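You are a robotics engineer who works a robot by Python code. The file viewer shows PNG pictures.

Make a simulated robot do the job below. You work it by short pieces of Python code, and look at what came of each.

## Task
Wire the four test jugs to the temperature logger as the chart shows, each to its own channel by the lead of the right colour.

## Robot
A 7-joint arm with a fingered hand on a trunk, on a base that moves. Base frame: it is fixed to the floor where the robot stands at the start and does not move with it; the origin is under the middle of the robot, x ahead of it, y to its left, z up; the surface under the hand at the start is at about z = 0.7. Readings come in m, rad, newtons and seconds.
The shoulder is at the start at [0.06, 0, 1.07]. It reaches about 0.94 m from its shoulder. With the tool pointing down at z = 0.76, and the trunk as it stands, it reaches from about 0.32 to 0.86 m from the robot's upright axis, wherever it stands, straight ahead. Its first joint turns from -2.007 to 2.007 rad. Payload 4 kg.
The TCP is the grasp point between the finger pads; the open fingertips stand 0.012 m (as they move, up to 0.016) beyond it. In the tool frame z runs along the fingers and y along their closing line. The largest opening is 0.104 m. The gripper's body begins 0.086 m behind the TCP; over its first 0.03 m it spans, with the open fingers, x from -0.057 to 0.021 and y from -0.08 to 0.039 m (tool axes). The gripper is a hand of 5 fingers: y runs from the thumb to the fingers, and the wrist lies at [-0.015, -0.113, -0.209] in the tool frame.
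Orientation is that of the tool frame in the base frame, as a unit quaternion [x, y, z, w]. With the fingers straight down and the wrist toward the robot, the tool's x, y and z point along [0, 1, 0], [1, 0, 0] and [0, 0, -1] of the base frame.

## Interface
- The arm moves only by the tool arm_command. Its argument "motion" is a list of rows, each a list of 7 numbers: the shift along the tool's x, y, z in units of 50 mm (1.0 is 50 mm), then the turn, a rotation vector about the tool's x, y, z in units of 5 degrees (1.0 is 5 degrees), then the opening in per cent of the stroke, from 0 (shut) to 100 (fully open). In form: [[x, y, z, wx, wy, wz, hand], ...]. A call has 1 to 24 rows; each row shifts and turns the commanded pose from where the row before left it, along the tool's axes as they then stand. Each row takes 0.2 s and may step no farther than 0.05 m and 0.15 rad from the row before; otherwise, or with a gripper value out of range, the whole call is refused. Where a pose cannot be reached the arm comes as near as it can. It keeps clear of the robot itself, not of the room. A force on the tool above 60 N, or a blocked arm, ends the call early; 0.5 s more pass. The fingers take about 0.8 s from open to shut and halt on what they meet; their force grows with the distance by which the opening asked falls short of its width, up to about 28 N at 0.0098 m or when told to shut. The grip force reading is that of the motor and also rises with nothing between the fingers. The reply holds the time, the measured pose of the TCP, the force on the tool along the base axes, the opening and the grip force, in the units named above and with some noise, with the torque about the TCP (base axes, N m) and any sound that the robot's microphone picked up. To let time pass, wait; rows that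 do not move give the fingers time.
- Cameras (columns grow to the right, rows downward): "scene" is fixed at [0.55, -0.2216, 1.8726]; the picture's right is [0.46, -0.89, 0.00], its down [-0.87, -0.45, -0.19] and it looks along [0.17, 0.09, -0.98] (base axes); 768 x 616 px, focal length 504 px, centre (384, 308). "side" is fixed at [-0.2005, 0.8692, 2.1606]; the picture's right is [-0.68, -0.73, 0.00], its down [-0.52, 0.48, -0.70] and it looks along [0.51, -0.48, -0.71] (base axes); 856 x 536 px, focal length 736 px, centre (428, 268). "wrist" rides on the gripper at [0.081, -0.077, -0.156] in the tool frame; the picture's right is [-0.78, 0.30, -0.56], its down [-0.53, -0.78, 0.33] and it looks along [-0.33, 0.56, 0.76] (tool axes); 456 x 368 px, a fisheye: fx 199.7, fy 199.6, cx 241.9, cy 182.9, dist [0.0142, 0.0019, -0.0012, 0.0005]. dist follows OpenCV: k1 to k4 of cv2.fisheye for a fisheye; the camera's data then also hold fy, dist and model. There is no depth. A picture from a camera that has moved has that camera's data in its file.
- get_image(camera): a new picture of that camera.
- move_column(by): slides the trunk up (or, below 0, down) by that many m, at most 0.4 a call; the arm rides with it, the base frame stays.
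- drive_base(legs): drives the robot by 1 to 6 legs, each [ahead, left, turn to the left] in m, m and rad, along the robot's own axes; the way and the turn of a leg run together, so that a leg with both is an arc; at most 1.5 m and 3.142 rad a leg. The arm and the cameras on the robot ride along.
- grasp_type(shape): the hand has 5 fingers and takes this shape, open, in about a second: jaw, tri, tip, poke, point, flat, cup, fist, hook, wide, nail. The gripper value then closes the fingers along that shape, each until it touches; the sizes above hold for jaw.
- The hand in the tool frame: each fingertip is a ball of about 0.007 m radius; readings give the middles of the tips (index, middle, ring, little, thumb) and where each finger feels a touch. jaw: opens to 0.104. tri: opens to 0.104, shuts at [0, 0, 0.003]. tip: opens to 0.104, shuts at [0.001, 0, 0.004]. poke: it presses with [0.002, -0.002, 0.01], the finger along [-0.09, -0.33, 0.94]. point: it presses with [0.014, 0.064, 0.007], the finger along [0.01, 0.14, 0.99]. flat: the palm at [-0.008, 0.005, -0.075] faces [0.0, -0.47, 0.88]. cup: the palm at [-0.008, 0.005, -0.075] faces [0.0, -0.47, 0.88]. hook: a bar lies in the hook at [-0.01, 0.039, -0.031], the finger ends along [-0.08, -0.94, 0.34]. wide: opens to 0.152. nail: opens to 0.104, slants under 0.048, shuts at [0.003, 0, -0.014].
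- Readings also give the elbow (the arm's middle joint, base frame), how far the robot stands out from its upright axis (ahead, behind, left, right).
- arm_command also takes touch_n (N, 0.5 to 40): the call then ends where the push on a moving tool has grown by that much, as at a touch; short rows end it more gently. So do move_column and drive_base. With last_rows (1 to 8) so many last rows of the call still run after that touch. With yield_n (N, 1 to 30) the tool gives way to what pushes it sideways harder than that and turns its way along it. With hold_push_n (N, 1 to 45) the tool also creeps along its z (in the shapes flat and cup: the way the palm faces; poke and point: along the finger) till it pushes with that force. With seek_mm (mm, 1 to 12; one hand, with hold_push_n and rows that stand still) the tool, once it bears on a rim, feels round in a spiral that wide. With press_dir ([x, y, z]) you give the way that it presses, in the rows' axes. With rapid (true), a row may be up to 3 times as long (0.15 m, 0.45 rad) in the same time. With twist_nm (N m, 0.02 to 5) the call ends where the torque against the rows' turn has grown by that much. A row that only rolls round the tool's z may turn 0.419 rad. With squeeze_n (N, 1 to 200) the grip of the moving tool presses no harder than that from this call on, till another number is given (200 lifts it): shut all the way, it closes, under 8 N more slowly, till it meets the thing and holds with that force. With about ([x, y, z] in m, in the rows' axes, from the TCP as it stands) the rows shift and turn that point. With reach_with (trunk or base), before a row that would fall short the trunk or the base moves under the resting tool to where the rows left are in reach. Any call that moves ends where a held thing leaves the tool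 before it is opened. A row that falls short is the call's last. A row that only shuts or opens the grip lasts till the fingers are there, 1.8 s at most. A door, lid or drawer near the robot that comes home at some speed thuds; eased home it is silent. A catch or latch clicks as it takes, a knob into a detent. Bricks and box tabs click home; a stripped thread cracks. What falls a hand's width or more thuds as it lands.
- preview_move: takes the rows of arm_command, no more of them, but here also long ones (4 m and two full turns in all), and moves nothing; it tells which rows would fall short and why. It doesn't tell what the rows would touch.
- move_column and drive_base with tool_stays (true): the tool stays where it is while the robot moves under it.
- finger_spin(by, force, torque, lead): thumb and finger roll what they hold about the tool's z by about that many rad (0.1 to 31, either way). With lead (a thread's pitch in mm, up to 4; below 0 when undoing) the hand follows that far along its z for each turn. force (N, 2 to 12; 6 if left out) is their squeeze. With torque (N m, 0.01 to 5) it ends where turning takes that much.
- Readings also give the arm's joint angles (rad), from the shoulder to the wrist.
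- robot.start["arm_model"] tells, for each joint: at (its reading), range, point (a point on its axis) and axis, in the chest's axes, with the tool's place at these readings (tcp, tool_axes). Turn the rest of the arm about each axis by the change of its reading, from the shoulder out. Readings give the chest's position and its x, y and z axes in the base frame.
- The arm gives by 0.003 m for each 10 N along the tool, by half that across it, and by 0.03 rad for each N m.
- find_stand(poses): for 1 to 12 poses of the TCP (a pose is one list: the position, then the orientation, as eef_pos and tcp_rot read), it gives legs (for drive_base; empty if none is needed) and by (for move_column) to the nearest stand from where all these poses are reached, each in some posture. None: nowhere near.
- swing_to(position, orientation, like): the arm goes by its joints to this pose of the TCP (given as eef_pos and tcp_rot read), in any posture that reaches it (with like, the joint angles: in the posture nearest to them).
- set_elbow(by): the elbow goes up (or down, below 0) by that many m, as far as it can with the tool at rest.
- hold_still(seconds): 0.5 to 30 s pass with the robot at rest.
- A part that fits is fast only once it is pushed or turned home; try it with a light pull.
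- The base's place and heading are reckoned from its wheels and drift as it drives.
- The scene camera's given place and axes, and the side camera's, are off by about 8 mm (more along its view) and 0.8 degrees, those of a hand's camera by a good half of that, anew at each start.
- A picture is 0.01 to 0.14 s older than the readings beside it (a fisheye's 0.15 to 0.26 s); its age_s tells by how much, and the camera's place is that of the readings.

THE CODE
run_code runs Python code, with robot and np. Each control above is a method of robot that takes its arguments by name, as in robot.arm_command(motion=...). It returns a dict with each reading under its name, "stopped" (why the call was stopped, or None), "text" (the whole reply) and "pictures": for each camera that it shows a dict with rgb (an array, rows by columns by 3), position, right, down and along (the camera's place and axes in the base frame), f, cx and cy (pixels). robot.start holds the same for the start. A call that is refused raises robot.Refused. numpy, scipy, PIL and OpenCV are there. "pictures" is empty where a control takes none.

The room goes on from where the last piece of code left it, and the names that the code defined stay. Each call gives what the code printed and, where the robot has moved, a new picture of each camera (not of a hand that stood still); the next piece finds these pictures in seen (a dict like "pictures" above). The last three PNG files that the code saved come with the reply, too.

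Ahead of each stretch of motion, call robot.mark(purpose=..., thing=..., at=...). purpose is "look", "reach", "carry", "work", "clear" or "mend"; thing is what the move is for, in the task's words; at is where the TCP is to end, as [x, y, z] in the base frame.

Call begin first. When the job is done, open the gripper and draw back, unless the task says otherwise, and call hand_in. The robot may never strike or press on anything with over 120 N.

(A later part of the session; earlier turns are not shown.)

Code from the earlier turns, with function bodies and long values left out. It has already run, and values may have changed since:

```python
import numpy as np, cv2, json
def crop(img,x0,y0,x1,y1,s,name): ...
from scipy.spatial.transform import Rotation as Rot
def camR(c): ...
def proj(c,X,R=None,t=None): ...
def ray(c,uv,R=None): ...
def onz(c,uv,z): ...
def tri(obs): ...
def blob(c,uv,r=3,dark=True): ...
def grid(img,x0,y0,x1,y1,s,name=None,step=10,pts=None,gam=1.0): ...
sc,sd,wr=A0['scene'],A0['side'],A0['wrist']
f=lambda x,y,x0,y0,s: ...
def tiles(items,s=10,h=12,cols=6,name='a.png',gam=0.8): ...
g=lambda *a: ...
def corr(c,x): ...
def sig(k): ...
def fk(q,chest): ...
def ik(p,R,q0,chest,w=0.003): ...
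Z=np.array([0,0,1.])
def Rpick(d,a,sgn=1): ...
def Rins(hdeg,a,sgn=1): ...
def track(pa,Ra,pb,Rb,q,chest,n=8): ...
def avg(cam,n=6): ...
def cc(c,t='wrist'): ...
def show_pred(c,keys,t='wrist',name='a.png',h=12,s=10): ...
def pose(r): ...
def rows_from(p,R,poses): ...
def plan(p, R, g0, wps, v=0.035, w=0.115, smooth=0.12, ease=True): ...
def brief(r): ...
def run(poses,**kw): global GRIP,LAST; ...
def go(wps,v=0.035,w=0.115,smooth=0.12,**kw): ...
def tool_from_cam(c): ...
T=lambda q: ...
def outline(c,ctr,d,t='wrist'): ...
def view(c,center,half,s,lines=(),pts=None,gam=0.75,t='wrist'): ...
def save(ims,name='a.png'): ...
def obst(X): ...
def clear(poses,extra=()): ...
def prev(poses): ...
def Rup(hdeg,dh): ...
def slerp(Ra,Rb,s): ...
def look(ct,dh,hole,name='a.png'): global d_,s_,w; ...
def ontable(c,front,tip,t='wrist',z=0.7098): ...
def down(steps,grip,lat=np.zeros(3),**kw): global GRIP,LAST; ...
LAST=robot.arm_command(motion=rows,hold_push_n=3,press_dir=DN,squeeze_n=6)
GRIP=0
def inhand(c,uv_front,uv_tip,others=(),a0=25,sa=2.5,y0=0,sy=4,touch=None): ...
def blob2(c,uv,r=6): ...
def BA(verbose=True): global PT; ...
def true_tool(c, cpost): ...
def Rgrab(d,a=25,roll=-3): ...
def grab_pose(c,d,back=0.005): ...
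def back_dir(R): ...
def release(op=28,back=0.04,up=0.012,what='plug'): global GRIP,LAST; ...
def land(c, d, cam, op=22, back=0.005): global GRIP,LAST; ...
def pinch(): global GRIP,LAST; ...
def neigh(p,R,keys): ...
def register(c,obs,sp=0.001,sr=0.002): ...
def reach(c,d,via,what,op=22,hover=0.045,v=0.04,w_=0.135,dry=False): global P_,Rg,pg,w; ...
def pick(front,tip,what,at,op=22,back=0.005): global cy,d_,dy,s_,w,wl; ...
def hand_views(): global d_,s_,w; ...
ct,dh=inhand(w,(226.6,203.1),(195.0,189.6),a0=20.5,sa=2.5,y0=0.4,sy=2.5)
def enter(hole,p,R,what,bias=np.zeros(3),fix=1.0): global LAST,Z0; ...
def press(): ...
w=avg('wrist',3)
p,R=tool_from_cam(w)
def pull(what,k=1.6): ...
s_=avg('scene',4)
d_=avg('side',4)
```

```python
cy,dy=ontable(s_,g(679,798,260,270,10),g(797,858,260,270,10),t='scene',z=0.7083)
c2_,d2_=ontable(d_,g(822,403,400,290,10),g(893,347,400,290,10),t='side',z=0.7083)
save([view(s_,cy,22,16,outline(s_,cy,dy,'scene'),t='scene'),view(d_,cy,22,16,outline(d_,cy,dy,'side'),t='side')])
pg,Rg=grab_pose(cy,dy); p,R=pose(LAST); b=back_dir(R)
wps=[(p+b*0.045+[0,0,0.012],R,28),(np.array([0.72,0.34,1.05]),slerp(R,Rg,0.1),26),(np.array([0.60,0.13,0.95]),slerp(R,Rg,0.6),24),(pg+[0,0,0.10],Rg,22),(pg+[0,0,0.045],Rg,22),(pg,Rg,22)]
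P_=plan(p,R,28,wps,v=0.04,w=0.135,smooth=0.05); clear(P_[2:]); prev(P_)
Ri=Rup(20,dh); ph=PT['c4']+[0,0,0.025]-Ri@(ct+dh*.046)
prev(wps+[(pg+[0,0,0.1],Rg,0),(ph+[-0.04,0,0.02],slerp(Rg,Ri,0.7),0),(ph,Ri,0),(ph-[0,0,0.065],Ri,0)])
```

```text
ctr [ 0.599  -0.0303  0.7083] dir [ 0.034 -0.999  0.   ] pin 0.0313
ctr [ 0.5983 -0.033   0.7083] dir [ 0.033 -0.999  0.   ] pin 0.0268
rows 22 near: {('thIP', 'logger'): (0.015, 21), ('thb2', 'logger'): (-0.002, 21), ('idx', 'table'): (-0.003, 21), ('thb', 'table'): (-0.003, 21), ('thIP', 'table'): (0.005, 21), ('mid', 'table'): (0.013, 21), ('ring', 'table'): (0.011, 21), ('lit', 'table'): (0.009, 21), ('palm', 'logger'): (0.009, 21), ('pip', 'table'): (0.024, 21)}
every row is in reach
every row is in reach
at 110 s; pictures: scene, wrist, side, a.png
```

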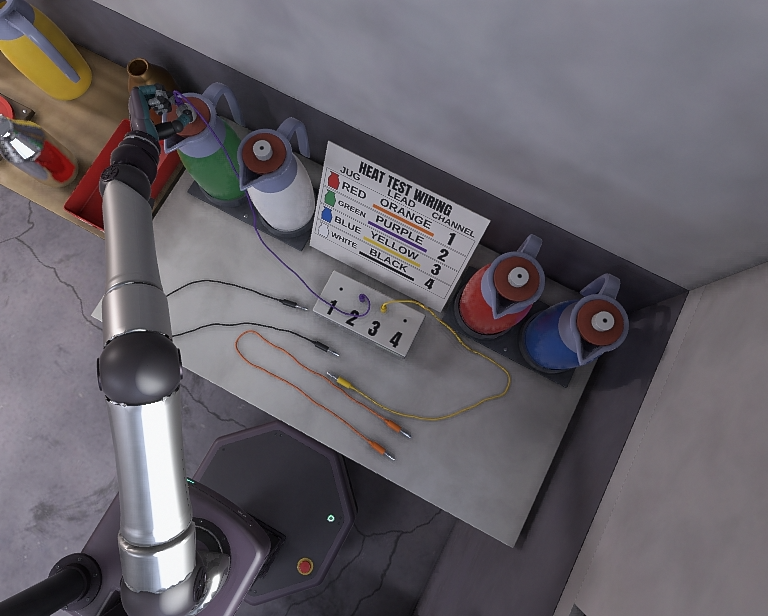

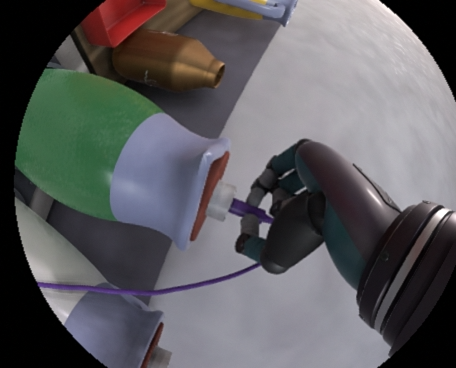

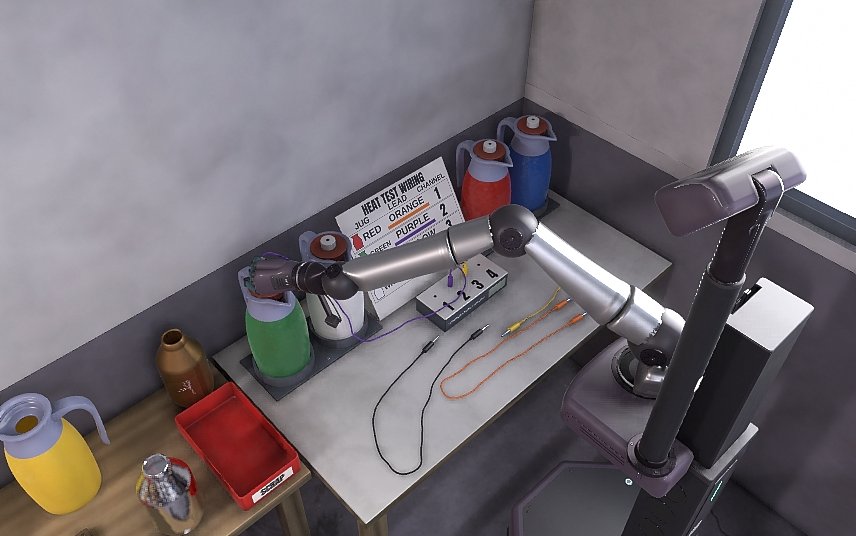

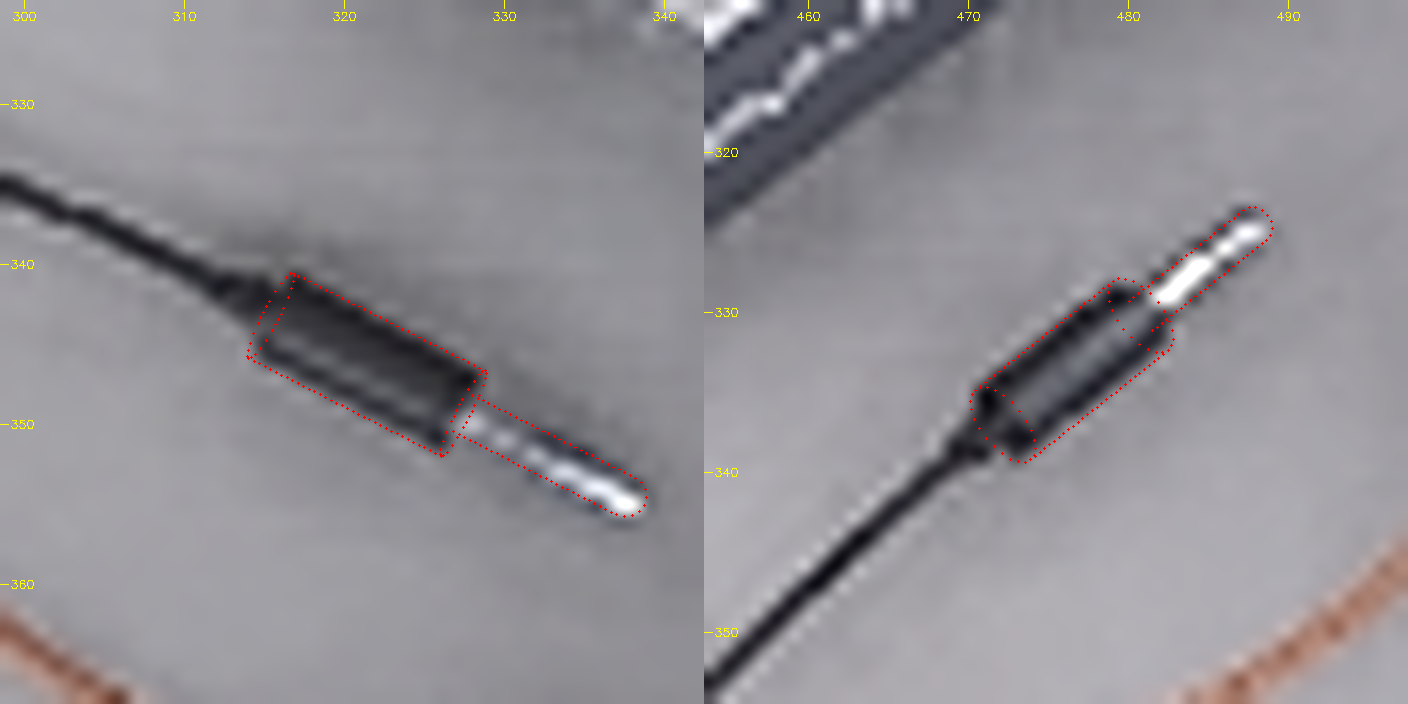

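```python
p_=np.array([0.6085,-0.1152,0.7645]); R_=Rpick((-0.073,0.997),25); k=cc(sd,'side'); o=R_.T@(k['position']-p_)
for nm,uv in [('IPc',(514,302.5)),('IPout',(518,303)),('MCPc',(519.5,291.5)),('MCPout',(523.3,292)),('bodyout',(523.2,283)),('bodyc',(517.5,283)),('base',(515.5,275))]:
    d=R_.T@ray(k,uv); out=[]
    for x in (0.004,0.010):
        q=o+d*(x-o[0])/d[0]; W=pg+Rg@q; out.append((np.round(q,3).tolist(),'world x,y,z',np.round(W,3).tolist()))
    print(nm,out)
```

```text
IPc [([0.004, -0.044, -0.021], 'world x,y,z', [0.642, -0.022, 0.712]), ([0.01, -0.047, -0.024], 'world x,y,z', [0.645, -0.026, 0.717])]
IPout [([0.004, -0.055, -0.026], 'world x,y,z', [0.653, -0.02, 0.716]), ([0.01, -0.057, -0.029], 'world x,y,z', [0.656, -0.024, 0.721])]
MCPc [([0.004, -0.047, -0.055], 'world x,y,z', [0.646, -0.008, 0.743]), ([0.01, -0.049, -0.058], 'world x,y,z', [0.649, -0.012, 0.748])]
MCPout [([0.004, -0.057, -0.059], 'world x,y,z', [0.656, -0.006, 0.746]), ([0.01, -0.059, -0.062], 'world x,y,z', [0.659, -0.01, 0.752])]
bodyout [([0.004, -0.047, -0.08], 'world x,y,z', [0.647, 0.003, 0.766]), ([0.01, -0.05, -0.083], 'world x,y,z', [0.65, -0.001, 0.771])]
bodyc [([0.004, -0.033, -0.072], 'world x,y,z', [0.632, -0.001, 0.759]), ([0.01, -0.036, -0.075], 'world x,y,z', [0.636, -0.005, 0.764])]
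base [([0.004, -0.02, -0.087], 'world x,y,z', [0.62, 0.005, 0.774]), ([0.01, -0.022, -0.09], 'world x,y,z', [0.623, 0.001, 0.779])]
at 110 s; pictures: none, as the robot has not moved
```

```python
def Rgrab(d,a=25,roll=-2):
    R=Rpick(d,a); dd=np.array([d[0],d[1],0.]); dd/=np.linalg.norm(dd)
    return Rot.from_rotvec(dd*np.radians(roll)).as_matrix()@R
cy=cy+[-0.0003,-0.001,0]
release(what="purple plug in the green jug",back=0.045)
w9=avg('wrist',3)
reach(cy,dy,[((0.72,0.34,1.05),0.1),((0.60,0.13,0.95),0.6)],"black lead's plug",op=20)
save([view(w9,PT['jg']+[0,0,0.015],42,8,outline(w9,PT['jg']+[0,0,0.016],-Z))],'b.png')
```

```text
t 112.8 pos [0.8231, 0.3922, 1.0398] F [-0.3, 0.6, -0.2] T [-0.02, -0.01, -0.01] gap 0.0292 gf 0.1 stop None 
 q [-0.475, 0.972, 0.478, 1.098, 0.962, -0.51, -2.564] elbow [0.4178, 0.0713, 1.2632]
  fingertips: [[0.0024, 0.022, -0.0137], [-0.0083, -0.0046, -0.0472], [-0.0251, -0.007, -0.0549], [-0.0374, -0.0084, -0.0626], [0.0017, -0.0234, -0.0148]]
  joints allow a turn about the tool's z of: [1.92, 0.0]
 rows 4 err mm [ 0.9 -0.1  2.4] deg [ 0.03 -0.26 -0.09]
rows 21 near: {('thIP', 'logger'): (0.016, 20), ('thb2', 'logger'): (0.022, 20)}
every row is in reach
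t 118.5 pos [0.5962, -0.0305, 0.741] F [-1.2, 0.6, 0.2] T [0.01, 0.03, -0.01] gap 0.0221 gf 0.0 stop None 
 q [-0.415, 1.274, -0.316, 1.154, 0.068, 1.501, -2.869] elbow [0.4655, 0.0746, 1.1676]
  fingertips: [[0.003, 0.0178, -0.0126], [-0.0091, -0.0047, -0.0483], [-0.0251, -0.007, -0.0549], [-0.0374, -0.0084, -0.0626], [0.0026, -0.0188, -0.0144]]
  joints allow a turn about the tool's z of: [2.269, -0.873]
 rows 21 err mm [-0.8 -0.5  2. ] deg [ 0.1   0.16 -0.13]
at 119 s; pictures: scene, wrist, side, a.png, b.png
```

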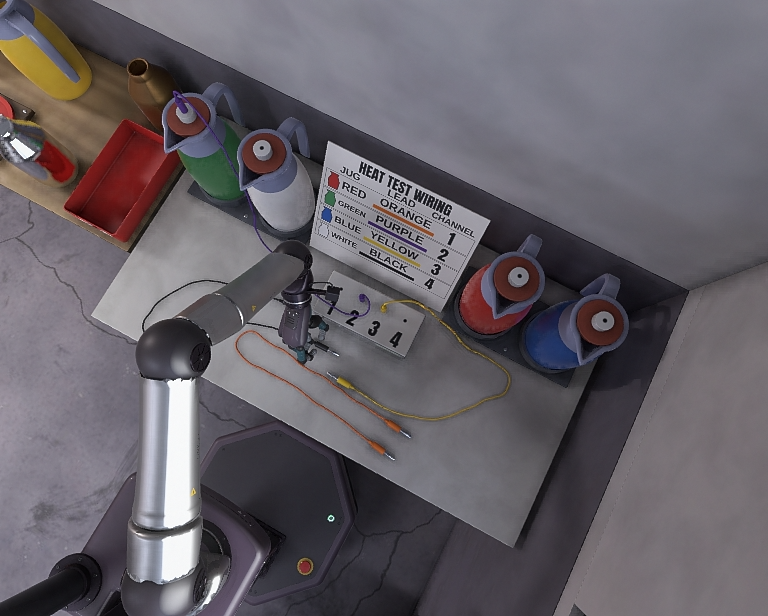

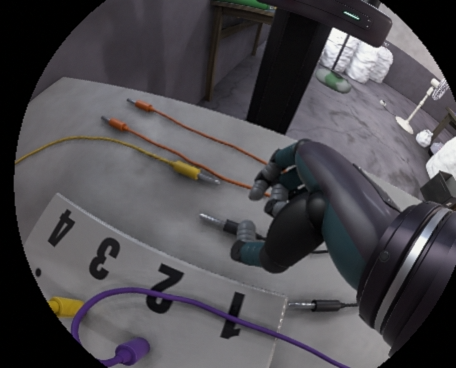

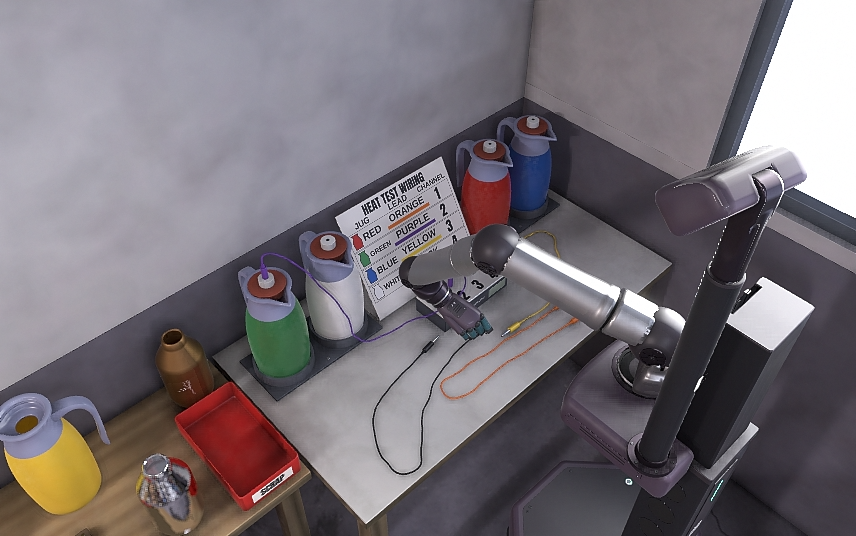

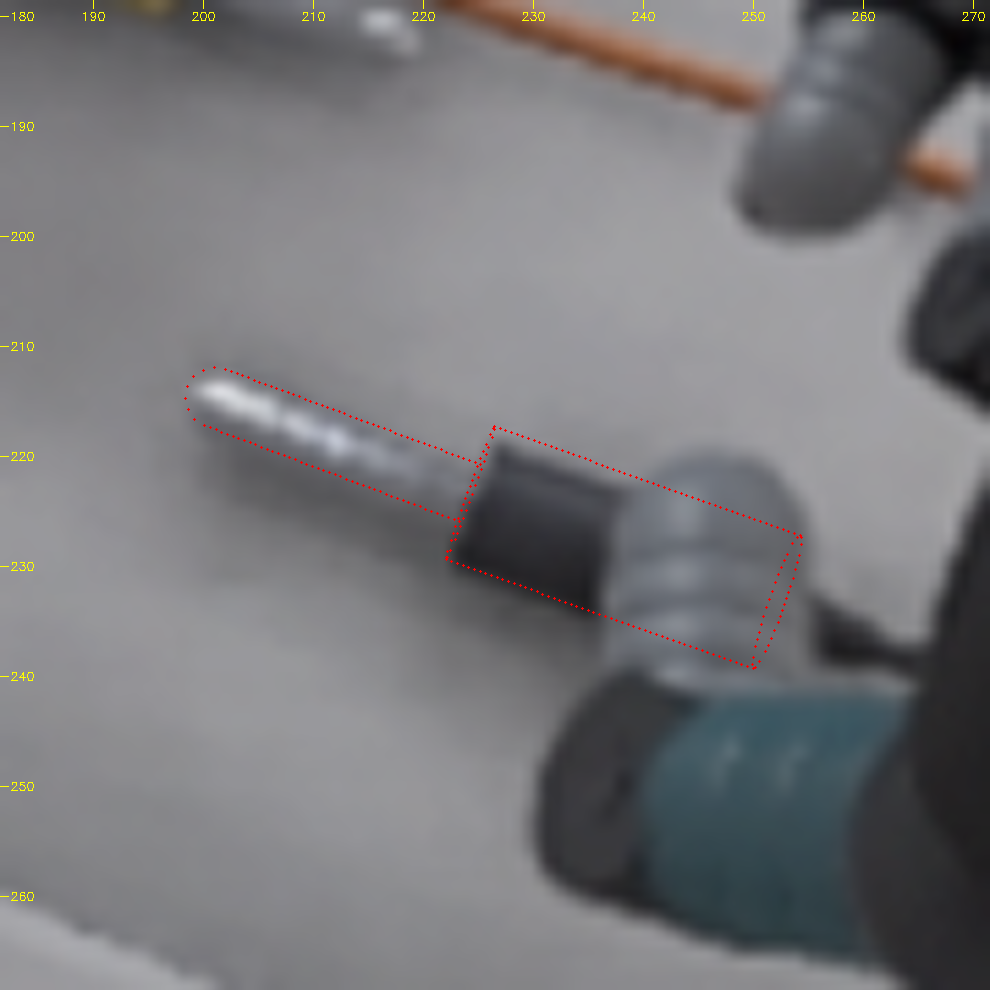

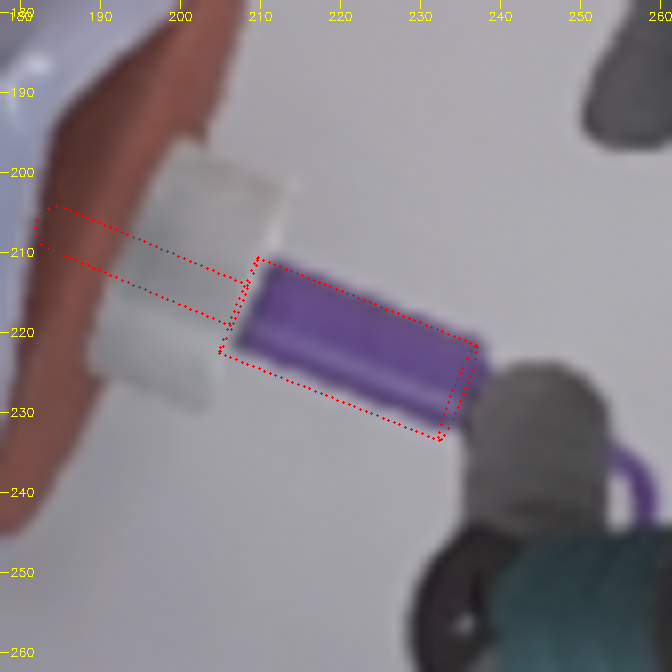

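```python
GUARD=0.005; SIDE=0.0
def land(c,d,cam,op=22,back=0.005):
    global LAST,GRIP
    pg,Rg=grab_pose(c,d,back); pg=pg+Rg[:,1]*SIDE; pc,Rc=tool_from_cam(cam); pm,Rm=pose(LAST)
    off=pm-pc; off[2]*=0.5; tgt=pg+off; Rt=Rg@Rc.T@Rm
    print('shift mm',np.round((pg-pc)*1000,1))
    H=pm[2]-tgt[2]-GUARD; n=max(3,int(np.ceil(H/0.012))); fr=np.sin(np.linspace(0,np.pi/2,n+1)[1:])*0.5+np.linspace(0,1,n+1)[1:]*0.5
    ps=[(np.array([*(pm[:2]+(tgt[:2]-pm[:2])*min(1,2*f_)),pm[2]-H*f_]),slerp(Rm,Rt,min(1,2*f_)),op) for f_ in fr]
    LAST=robot.arm_command(motion=rows_from(pm,Rm,ps)); GRIP=op; brief(LAST)
    down([0.003]*int(round((GUARD-0.005)/0.003))+[0.002]*2+[0.001]*6,op,touch_n=2.5)
GUARD=0.017; SIDE=0.001
pick((224.8,224.0),(198.8,213.6),"black lead's plug to channel 4",PT['c4']+[0.012,0,0.016],op=20,back=0.004)
GUARD=0.005; SIDE=0.0
```

```text
ctr [ 0.5996 -0.0305  0.7085] dir [ 0.012 -1.     0.   ] pin 0.0306
shift mm [ -0.5   1.3 -45.4]
t 119.6 pos [0.5964, -0.0294, 0.7116] F [0.1, -0.8, -0.5] T [0.01, -0.02, 0.01] gap 0.0221 gf 0.0 stop None 
 q [-0.396, 1.349, -0.298, 1.093, 0.084, 1.494, -2.84] elbow [0.4732, 0.0727, 1.1445]
  fingertips: [[0.003, 0.0178, -0.0126], [-0.0091, -0.0047, -0.0483], [-0.0251, -0.007, -0.0549], [-0.0374, -0.0084, -0.0626], [0.0026, -0.0188, -0.0144]]
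  joints allow a turn about the tool's z of: [2.094, -0.873]
t 122.1 pos [0.5973, -0.0283, 0.6962] F [0.3, 0.3, 1.1] T [0.01, -0.05, 0.01] gap 0.0212 gf 0.1 stop stopped in row 10: the force on the tool changed by as much as was asked; the commanded pose now lies on the row's line, as far along as the tool got 
 q [-0.389, 1.386, -0.288, 1.063, 0.082, 1.484, -2.831] elbow [0.4753, 0.0692, 1.1316]
  fingertips: [[0.003, 0.0178, -0.0126], [-0.0091, -0.0047, -0.0483], [-0.0251, -0.007, -0.0549], [-0.0374, -0.0084, -0.0626], [0.0019, -0.0184, -0.0149]]
  touch: [-, -, -, -, [-0.0018, -0.0218, -0.0068]]
  joints allow a turn about the tool's z of: [6.283, -0.873]
  stopped in row 10: the force on the tool changed by as much as was asked; the commanded pose now lies on the row's line, as far along as the tool got
t 124.6 pos [0.5982, -0.028, 0.6936] F [-0.5, -0.2, 2.7] T [-0.04, 0.02, 0.03] gap 0.0086 gf 6.0 stop None 
 q [-0.387, 1.391, -0.288, 1.058, 0.082, 1.485, -2.831] elbow [0.4783, 0.0695, 1.1332]
  mean force: [0.19, 0.19, 2.25]
  fingertips: [[0.0033, 0.0096, -0.0139], [-0.0077, -0.0023, -0.0583], [-0.025, -0.0054, -0.065], [-0.0367, -0.0047, -0.0701], [0.0027, -0.0122, -0.0158]]
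  touch: [[0.0023, 0.0066, -0.0133], -, -, -, [0.003, -0.0082, -0.0137]]
  joints allow a turn about the tool's z of: [6.283, -0.873]
t 125.6 pos [0.5961, -0.0285, 0.7119] F [0.8, 0.5, -0.2] T [-0.02, 0.01, -0.01] gap 0.008 gf 2.9 stop None 
 q [-0.391, 1.344, -0.286, 1.094, 0.072, 1.492, -2.834] elbow [0.4737, 0.068, 1.1463]
  fingertips: [[0.0032, 0.0113, -0.0133], [-0.0081, -0.0025, -0.0548], [-0.0248, -0.0065, -0.0623], [-0.036, -0.006, -0.0678], [0.0031, -0.0144, -0.0156]]
  touch: [[0.0029, 0.0061, -0.0129], -, -, -, [0.0018, -0.0082, -0.0136]]
  joints allow a turn about the tool's z of: [2.094, -0.873]
t 126.7 pos [0.5964, -0.0299, 0.7348] F [-0.1, -0.7, -0.2] T [0.0, -0.02, -0.01] gap 0.0074 gf 6.1 stop None 
 q [-0.393, 1.288, -0.286, 1.131, 0.059, 1.511, -2.838] elbow [0.4704, 0.0683, 1.1664]
  fingertips: [[0.0029, 0.0101, -0.0135], [-0.0076, -0.0032, -0.0581], [-0.0254, -0.0052, -0.0656], [-0.0366, -0.0054, -0.07], [0.0024, -0.0131, -0.0148]]
  touch: [[0.0034, 0.0062, -0.0128], -, -, -, [0.0022, -0.0076, -0.0145]]
  joints allow a turn about the tool's z of: [6.283, -0.873]
at 127 s; pictures: scene, wrist, side, a.png, b.png
```

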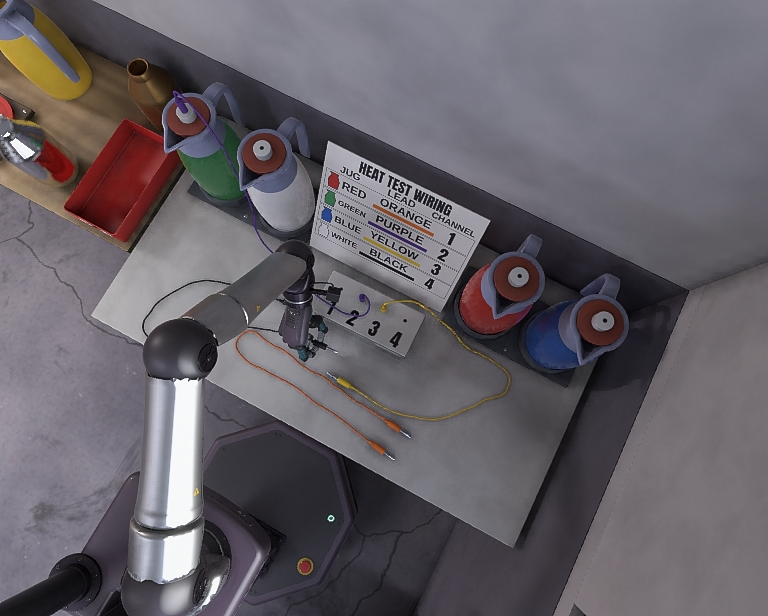

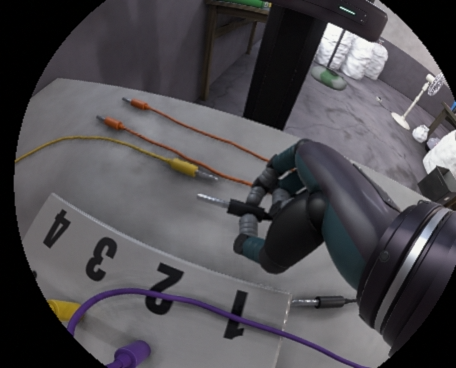

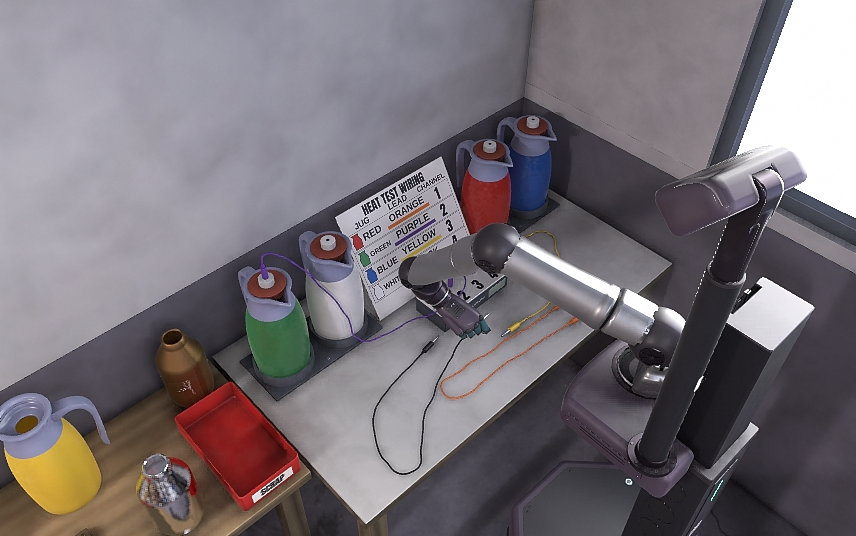

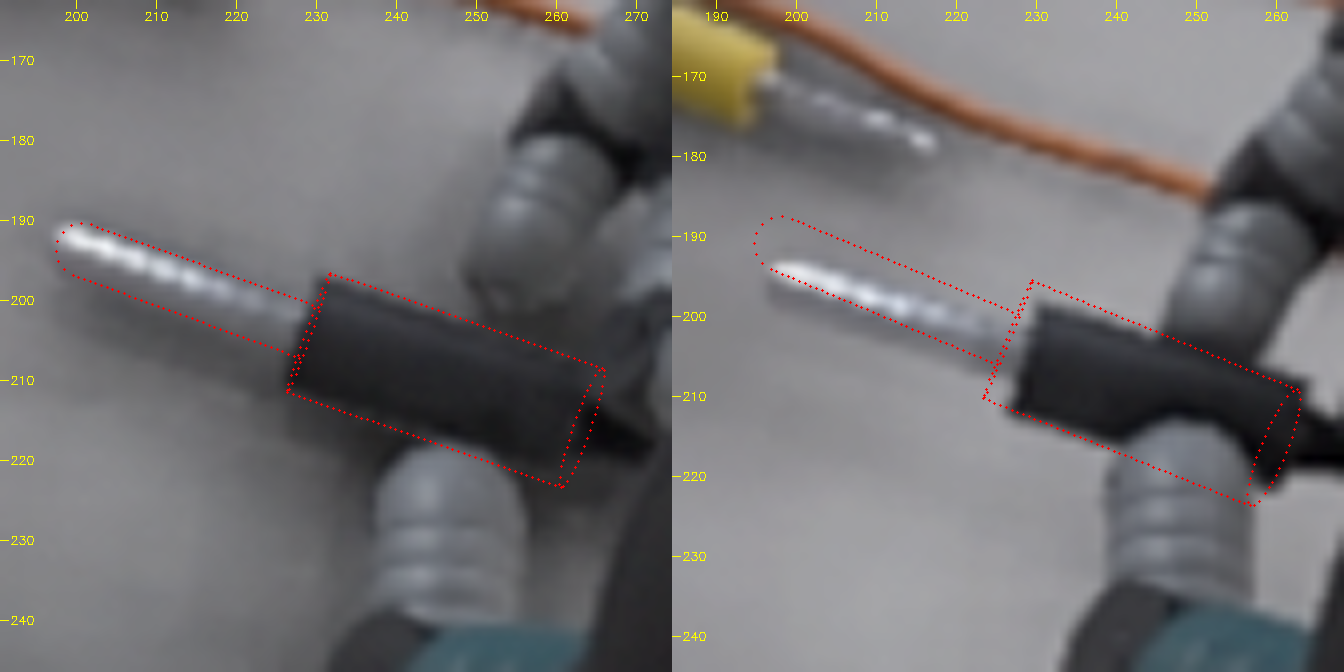

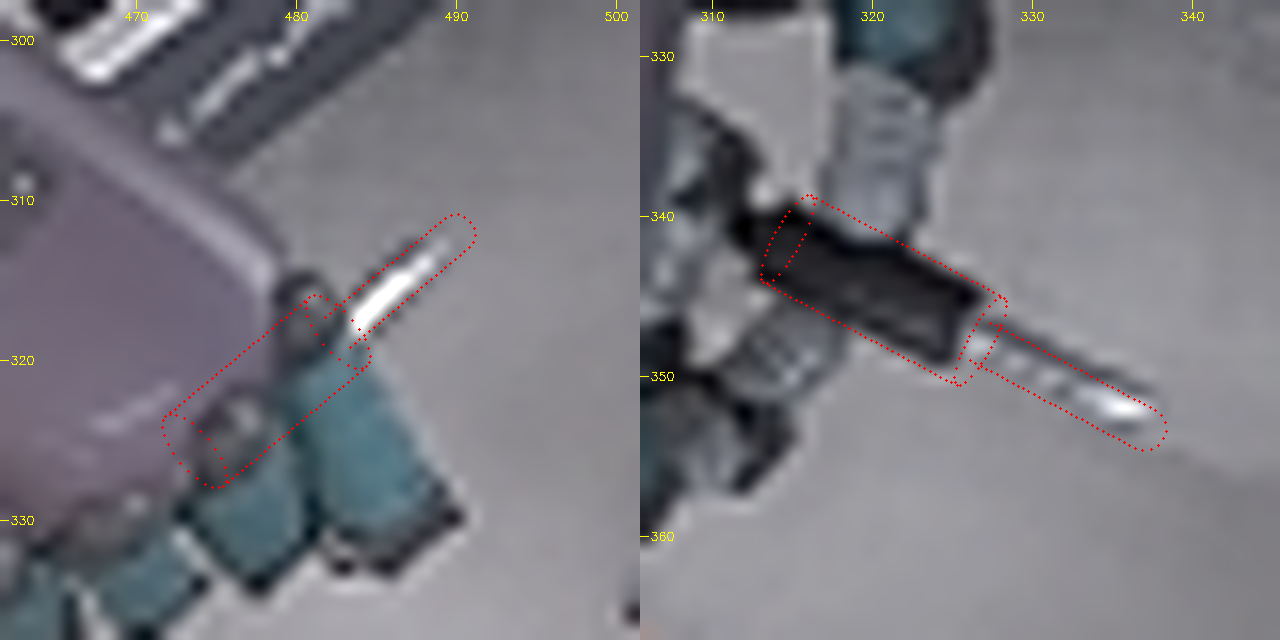

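```python
TOUCH=np.array([0.003,-0.0012,-0.013])
ct,dh=inhand(w,(228.4,205.5),(195.9,195.0),[('side',d_,(482.5,318.4),(489.9,312.3)),('scene',s_,(325.9,347.3),(337.3,352.5))],a0=23.5,sa=2,y0=-1,sy=3)
EXTRA={'c2':(0.02,0.835),'c3':(0.012,0.87)}
_obst=obst
def obst(X):
    D=_obst(X)
    for k,(r,top) in EXTRA.items(): D['plug'+k]=np.hypot(max(np.hypot(*(X-PT[k])[:2])-r,0),max(X[2]-top,0))
    return D
Ri=Rup(20,dh); tipT=ct+dh*0.046
ph=PT['c4']+[0,0,0.025]-Ri@tipT
p,R=pose(LAST)
P_=plan(p,R,0,[(np.array([0.595,-0.06,0.80]),slerp(R,Ri,0.15),0),(np.array([0.625,-0.16,0.85]),slerp(R,Ri,0.7),0),(ph+[-0.04,-0.012,0.012],slerp(R,Ri,0.98),0),(ph,Ri,0)],v=0.032,w=0.12)
clear(P_,[('tip',tipT,.003)]); prev(P_); neigh(ph-[0,0,0.057],Ri,['c3'])
```

```text
ctr [  6.3  -1.6 -11.7] a 23.8 ytilt -3.4 tip [48.3 -4.3  6.8] res [-0.6 -0.3  0.6  0.2 -0.1  0.3  0.2  0.2 -0.8  0.9 -1.4 -0.5  0.3  1.2
  0.8  0.6  0.1]
rows 19 near: {('thIP', 'logger'): (0.02, 0), ('tip', 'logger'): (0.021, 18), ('idx', 'plugc3'): (0.023, 18), ('pip', 'plugc3'): (0.023, 18)}
every row is in reach
c3 [('mph', 0.02), ('dip', 0.016)]
at 127 s; pictures: scene, wrist, side
```

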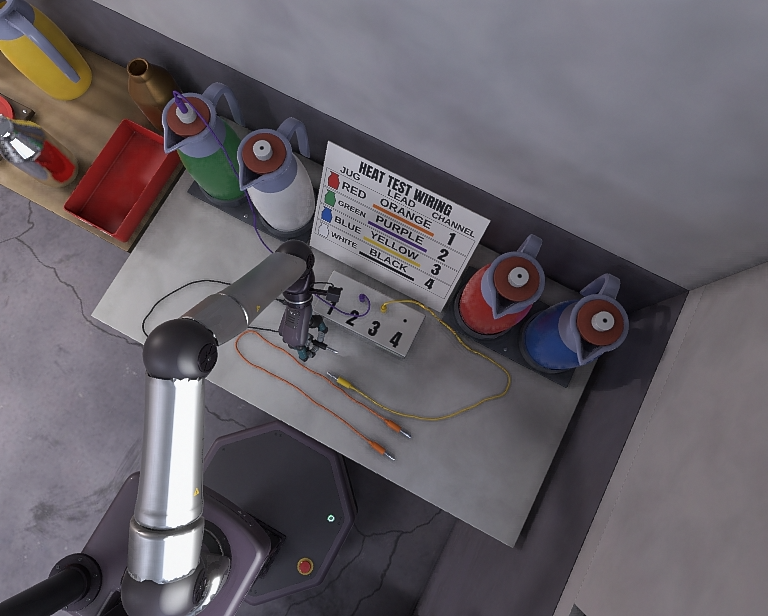

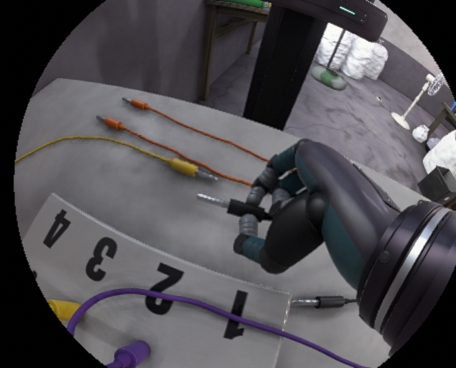

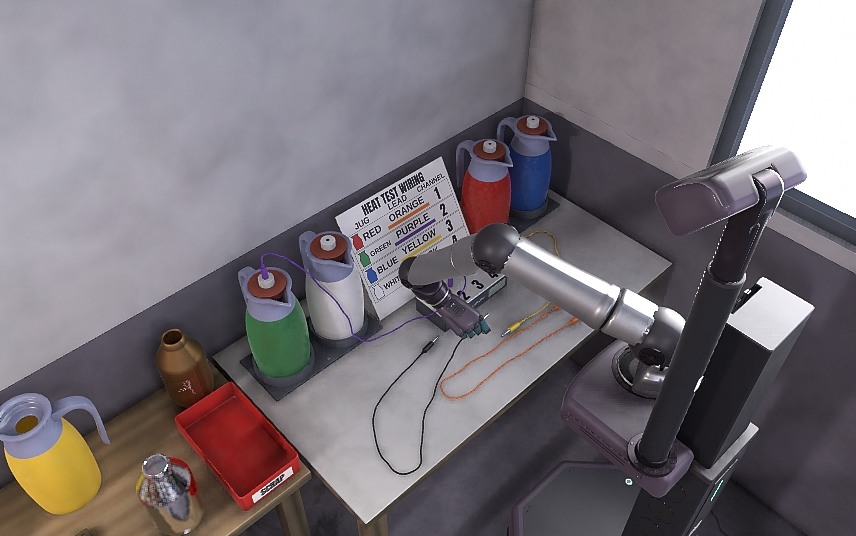

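```python
cams=np.array([p_+R_@np.array([0.085,-0.083,-0.165]) for p_,R_,_ in P_]); print(np.round(cams[::2],3))
if not np.any((cams[:,0]>0.715)&(cams[:,2]<0.905)):
    robot.mark(purpose="carry",thing="black lead's plug to channel 4",at=[float(x) for x in ph-[0,0,0.055]])
    run(P_)
    look(ct,dh,PT['c4'])
```

```text
[[ 0.681 -0.05   0.931]
 [ 0.656 -0.114  0.979]
 [ 0.631 -0.172  0.99 ]
 [ 0.605 -0.224  0.984]
 [ 0.578 -0.269  0.971]
 [ 0.552 -0.305  0.95 ]
 [ 0.541 -0.326  0.918]
 [ 0.551 -0.33   0.875]
 [ 0.579 -0.32   0.829]
 [ 0.605 -0.309  0.812]]
t 131.6 pos [0.7514, -0.1678, 0.8281] F [-0.2, 0.1, 0.4] T [-0.02, -0.02, -0.01] gap 0.007 gf 6.6 stop None 
 q [1.204, 1.737, 1.344, 1.288, -0.265, 0.904, -2.943] elbow [0.2818, -0.3838, 1.013]
  fingertips: [[0.0029, 0.0101, -0.0135], [-0.0079, -0.002, -0.0586], [-0.0247, -0.0035, -0.0651], [-0.0366, -0.0054, -0.07], [0.003, -0.0143, -0.0145]]
  touch: [[0.0022, 0.0052, -0.0135], -, -, -, [0.0036, -0.0074, -0.0139]]
  joints allow a turn about the tool's z of: [0.698, -2.793]
 rows 19 err mm [-0.1  0.7 -0.1] deg [0.28 0.11 0.4 ]
tool [ 0.7531 -0.1688  0.8295] tip [ 0.7411 -0.1748  0.7824] axis [-0.002  0.001 -1.   ] tip-hole mm [ 1.5 -0.2 26.3]
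at 132 s; pictures: scene, wrist, side, a.png, b.png
```

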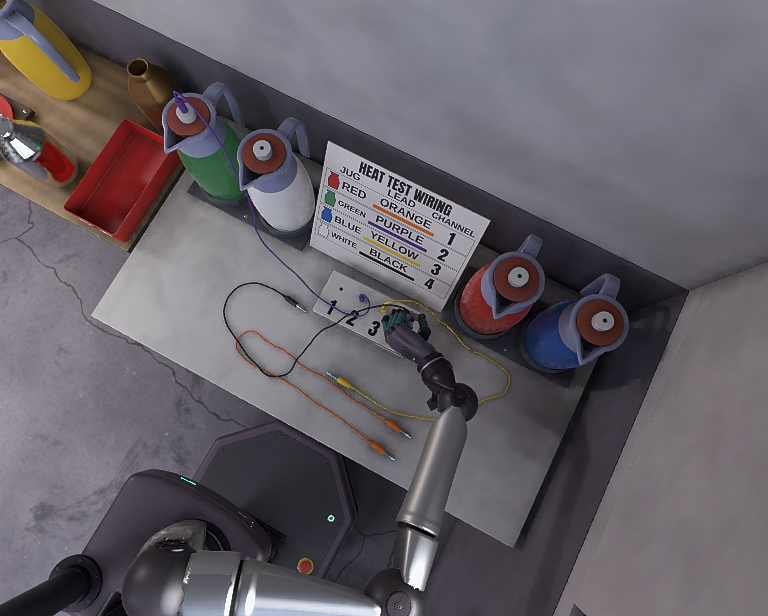

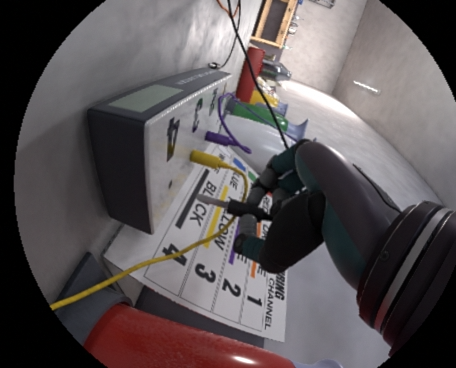

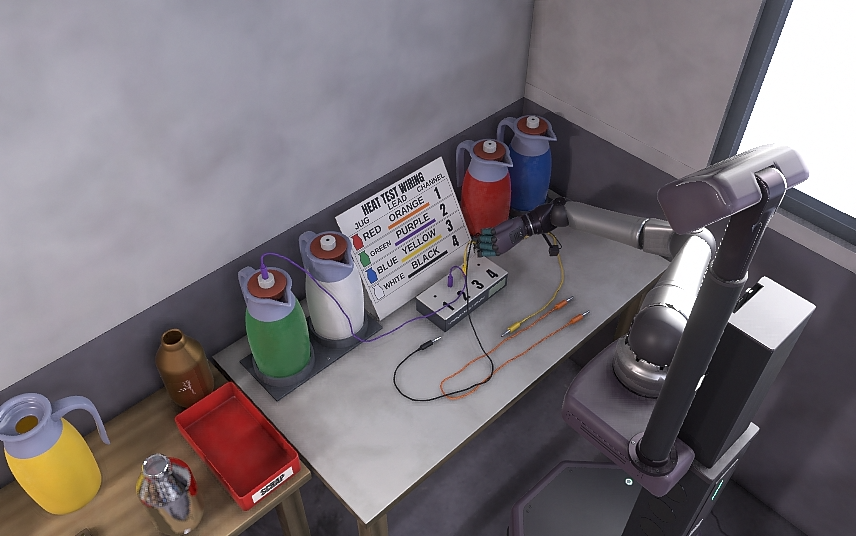

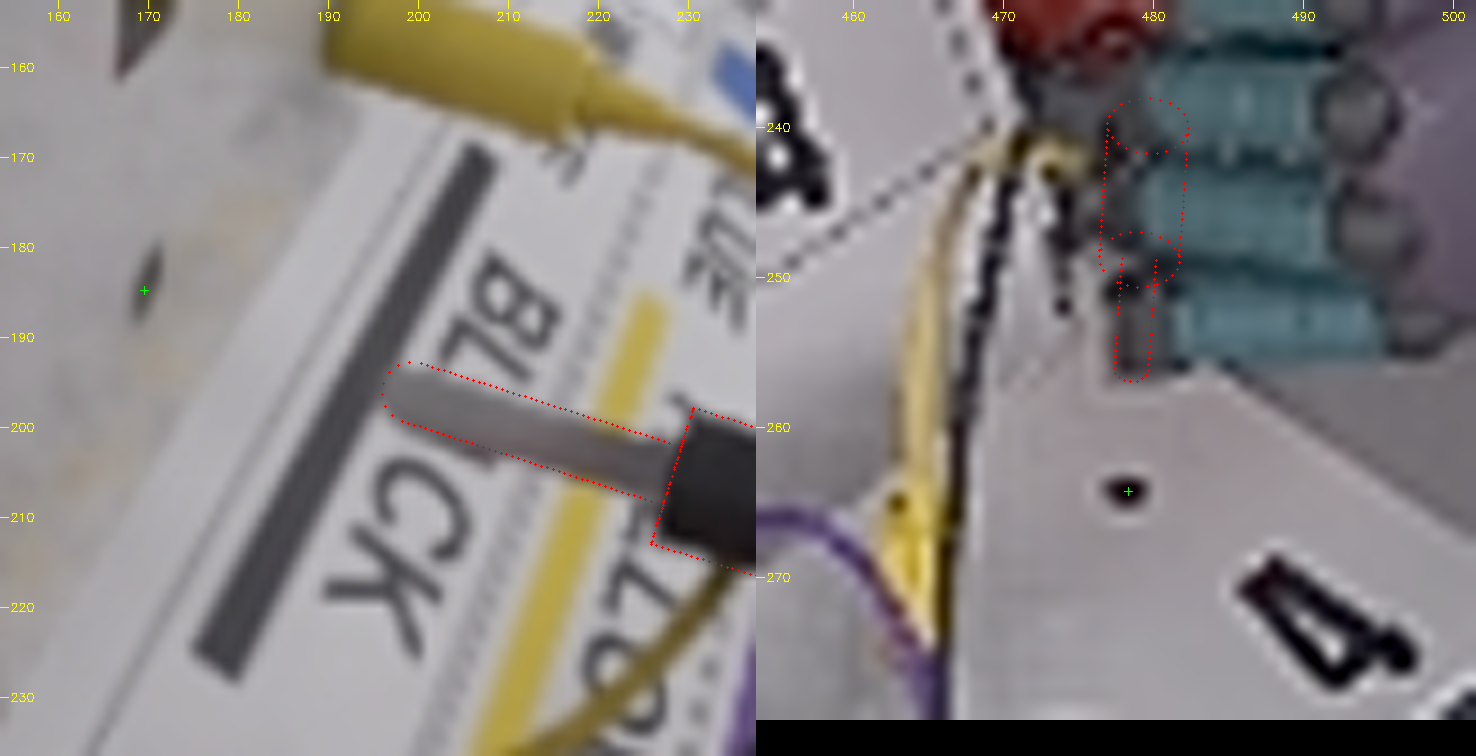

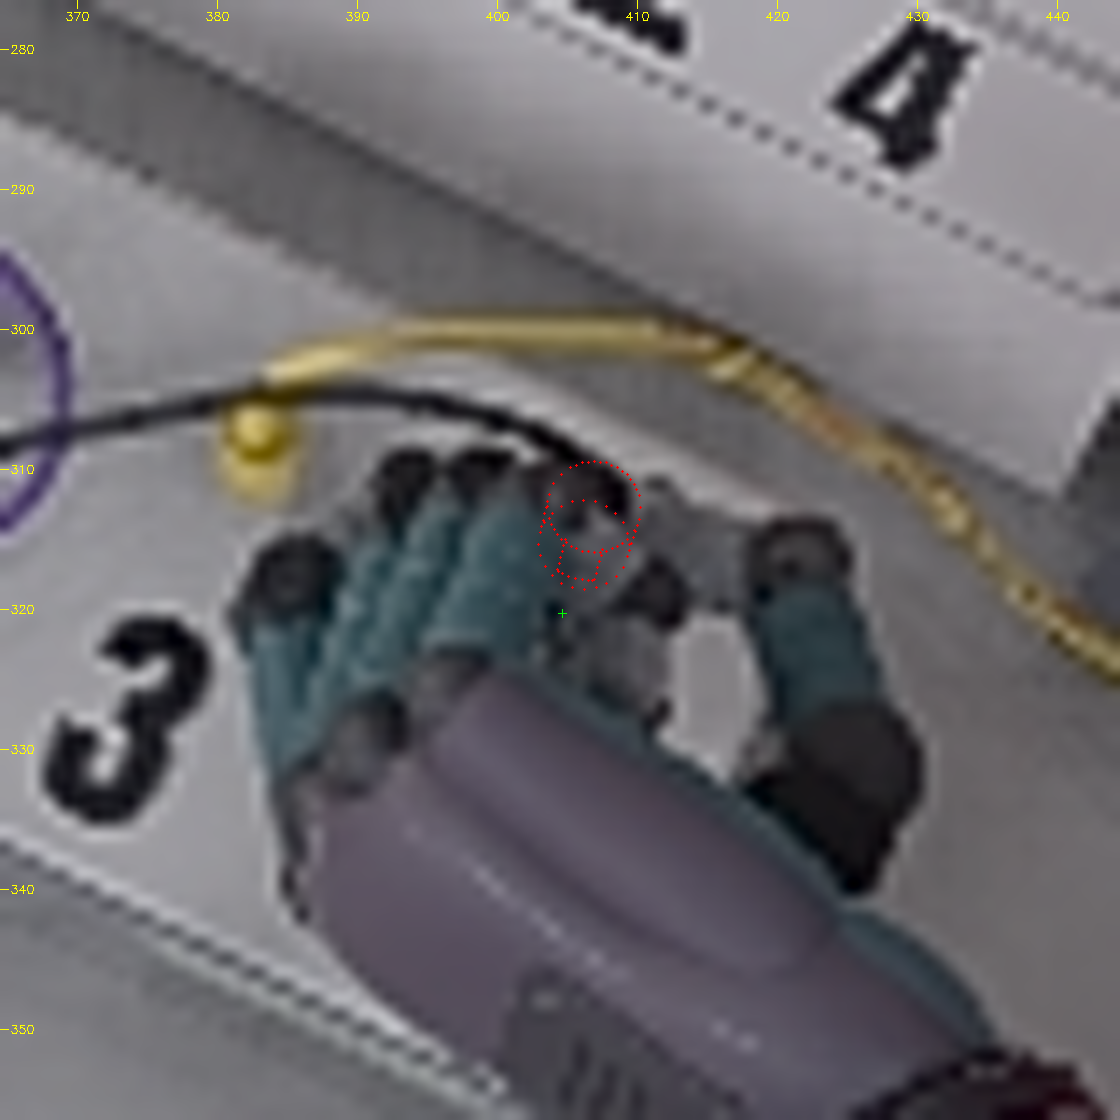

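```python
save([view(w,PT['c2']+[0,0,0.016],40,13,outline(w,PT['c3']+[0,0,0.016],-Z)+outline(w,PT['c2']+[0,0,0.016],-Z),[PT['c1'],PT['c2'],PT['c3']])])
pr={k:proj(cc(w),PT[k])[0] for k in ['c1','c4']}
bl={'c4':blob2(w,pr['c4'],6),'c1':blob2(w,pr['c1'],3)}
print({k:np.round(bl[k]-pr[k],2) for k in pr})
p,R=register(w,bl)
ct,dh=inhand(w,(228.4,205.5),(196.4,195.5),a0=23.8,sa=1.5,y0=-3.4,sy=1.5)
print(p,(p+R@(ct+dh*.046)-PT['c4'])*1000,R@dh)
```

```text
{'c1': array([ 4.6, -1.4]), 'c4': array([ 0.32, -0.64])}
reg [-1.4  0.2  4.9] [-0.02 -0.53 -0.41] [ 1.05 -0.09 -1.84  0.13]
ctr [  6.   -1.4 -11.6] a 24.1 ytilt -3.7 tip [47.9 -4.4  7.2] res [ 0.1  0.1 -0.1 -0.1  0.   0.  -0.1  0.2 -0.2]
[ 0.75688019 -0.16536092  0.82691727] [ 5.79188729  2.79630601 24.02449193] [ 0.00512507 -0.01342365 -0.99989676]
at 132 s; pictures: a.png
```

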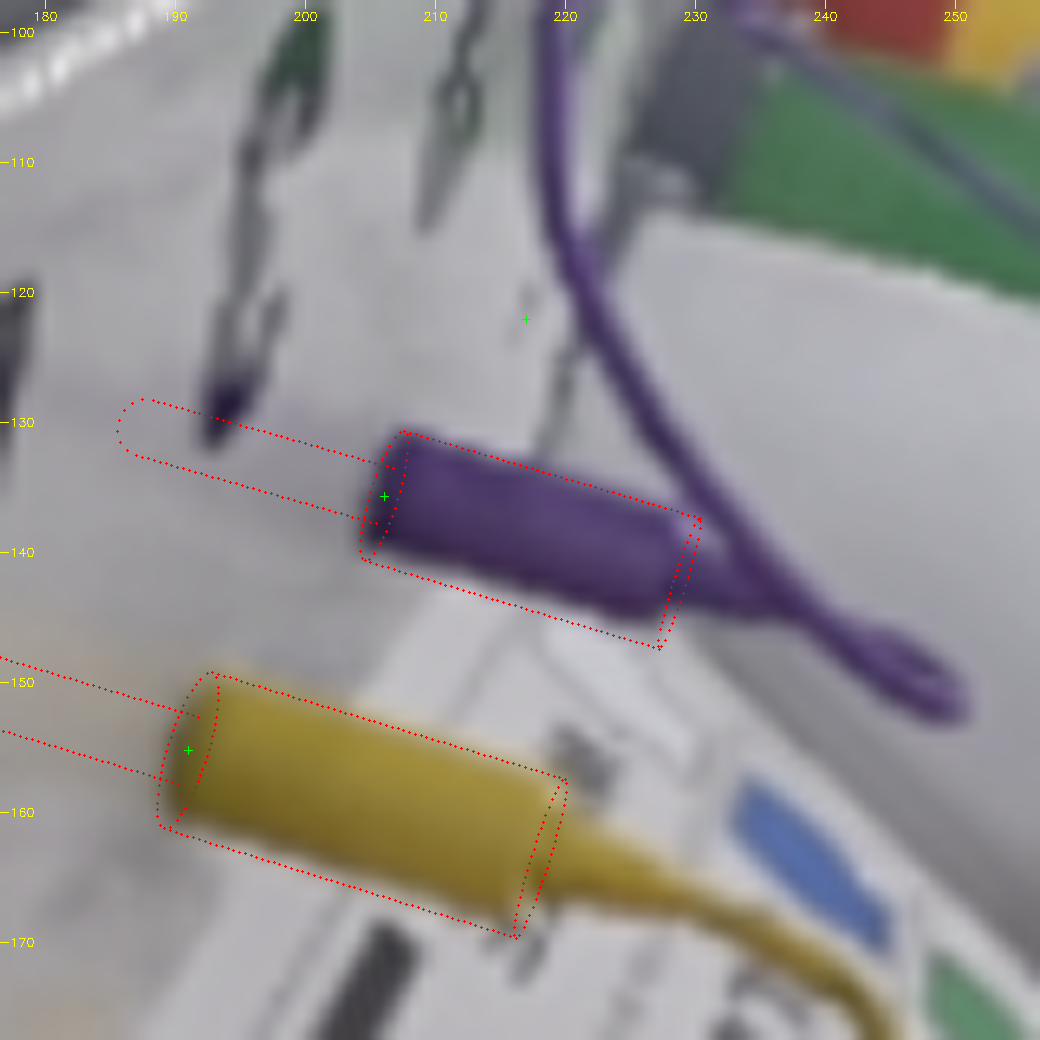

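```python
bl.update(c1=np.array([216.8,121.6]),c2=np.array([206.2,135.2]),c3=np.array([191.3,154.7]))
p,R=register(w,bl)
off=(p+R@(ct+dh*.046)-PT['c4'])*1000; print(p,off,R@dh)
if np.hypot(*off[:2])<3.5:
    dep=enter(PT['c4'],p,R,"black lead's plug into channel 4",fix=0.6)
    look(ct,dh,PT['c4'])
```

```text
reg [-0.3  0.5 -0.3] [-0.05  0.03  0.03] [-0.06 -0.02  0.23  0.07 -0.    0.   -0.12  0.01]
[ 0.75347621 -0.1693769   0.82946987] [ 2.37470109 -0.67506531 26.5091838 ] [ 0.00450422 -0.00110155 -0.99998925]
tip off mm [ 2.4 -0.7 26.5]
t 134.4 pos [0.7496, -0.1676, 0.7928] F [0.2, -1.3, 4.2] T [-0.09, 0.03, 0.01] gap 0.007 gf 11.8 stop None 
 q [1.213, 1.892, 1.452, 1.253, -0.483, 0.944, -2.882] elbow [0.2765, -0.3724, 0.9564]
  fingertips: [[0.0029, 0.0101, -0.0135], [-0.0079, -0.002, -0.0586], [-0.0247, -0.0035, -0.0651], [-0.0366, -0.0054, -0.07], [0.0018, -0.0131, -0.015]]
  touch: [[0.0026, 0.0054, -0.0131], -, -, -, [0.0037, -0.0088, -0.0121]]
  joints allow a turn about the tool's z of: [0.175, -2.793]
depth 0.0095
tool [ 0.7506 -0.1681  0.7939] tip [ 0.7391 -0.174   0.747 ] axis [ 0.005 -0.001 -1.   ] tip-hole mm [-0.4  0.6 -9.1]
at 134 s; pictures: scene, wrist, side, a.png, b.png
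```

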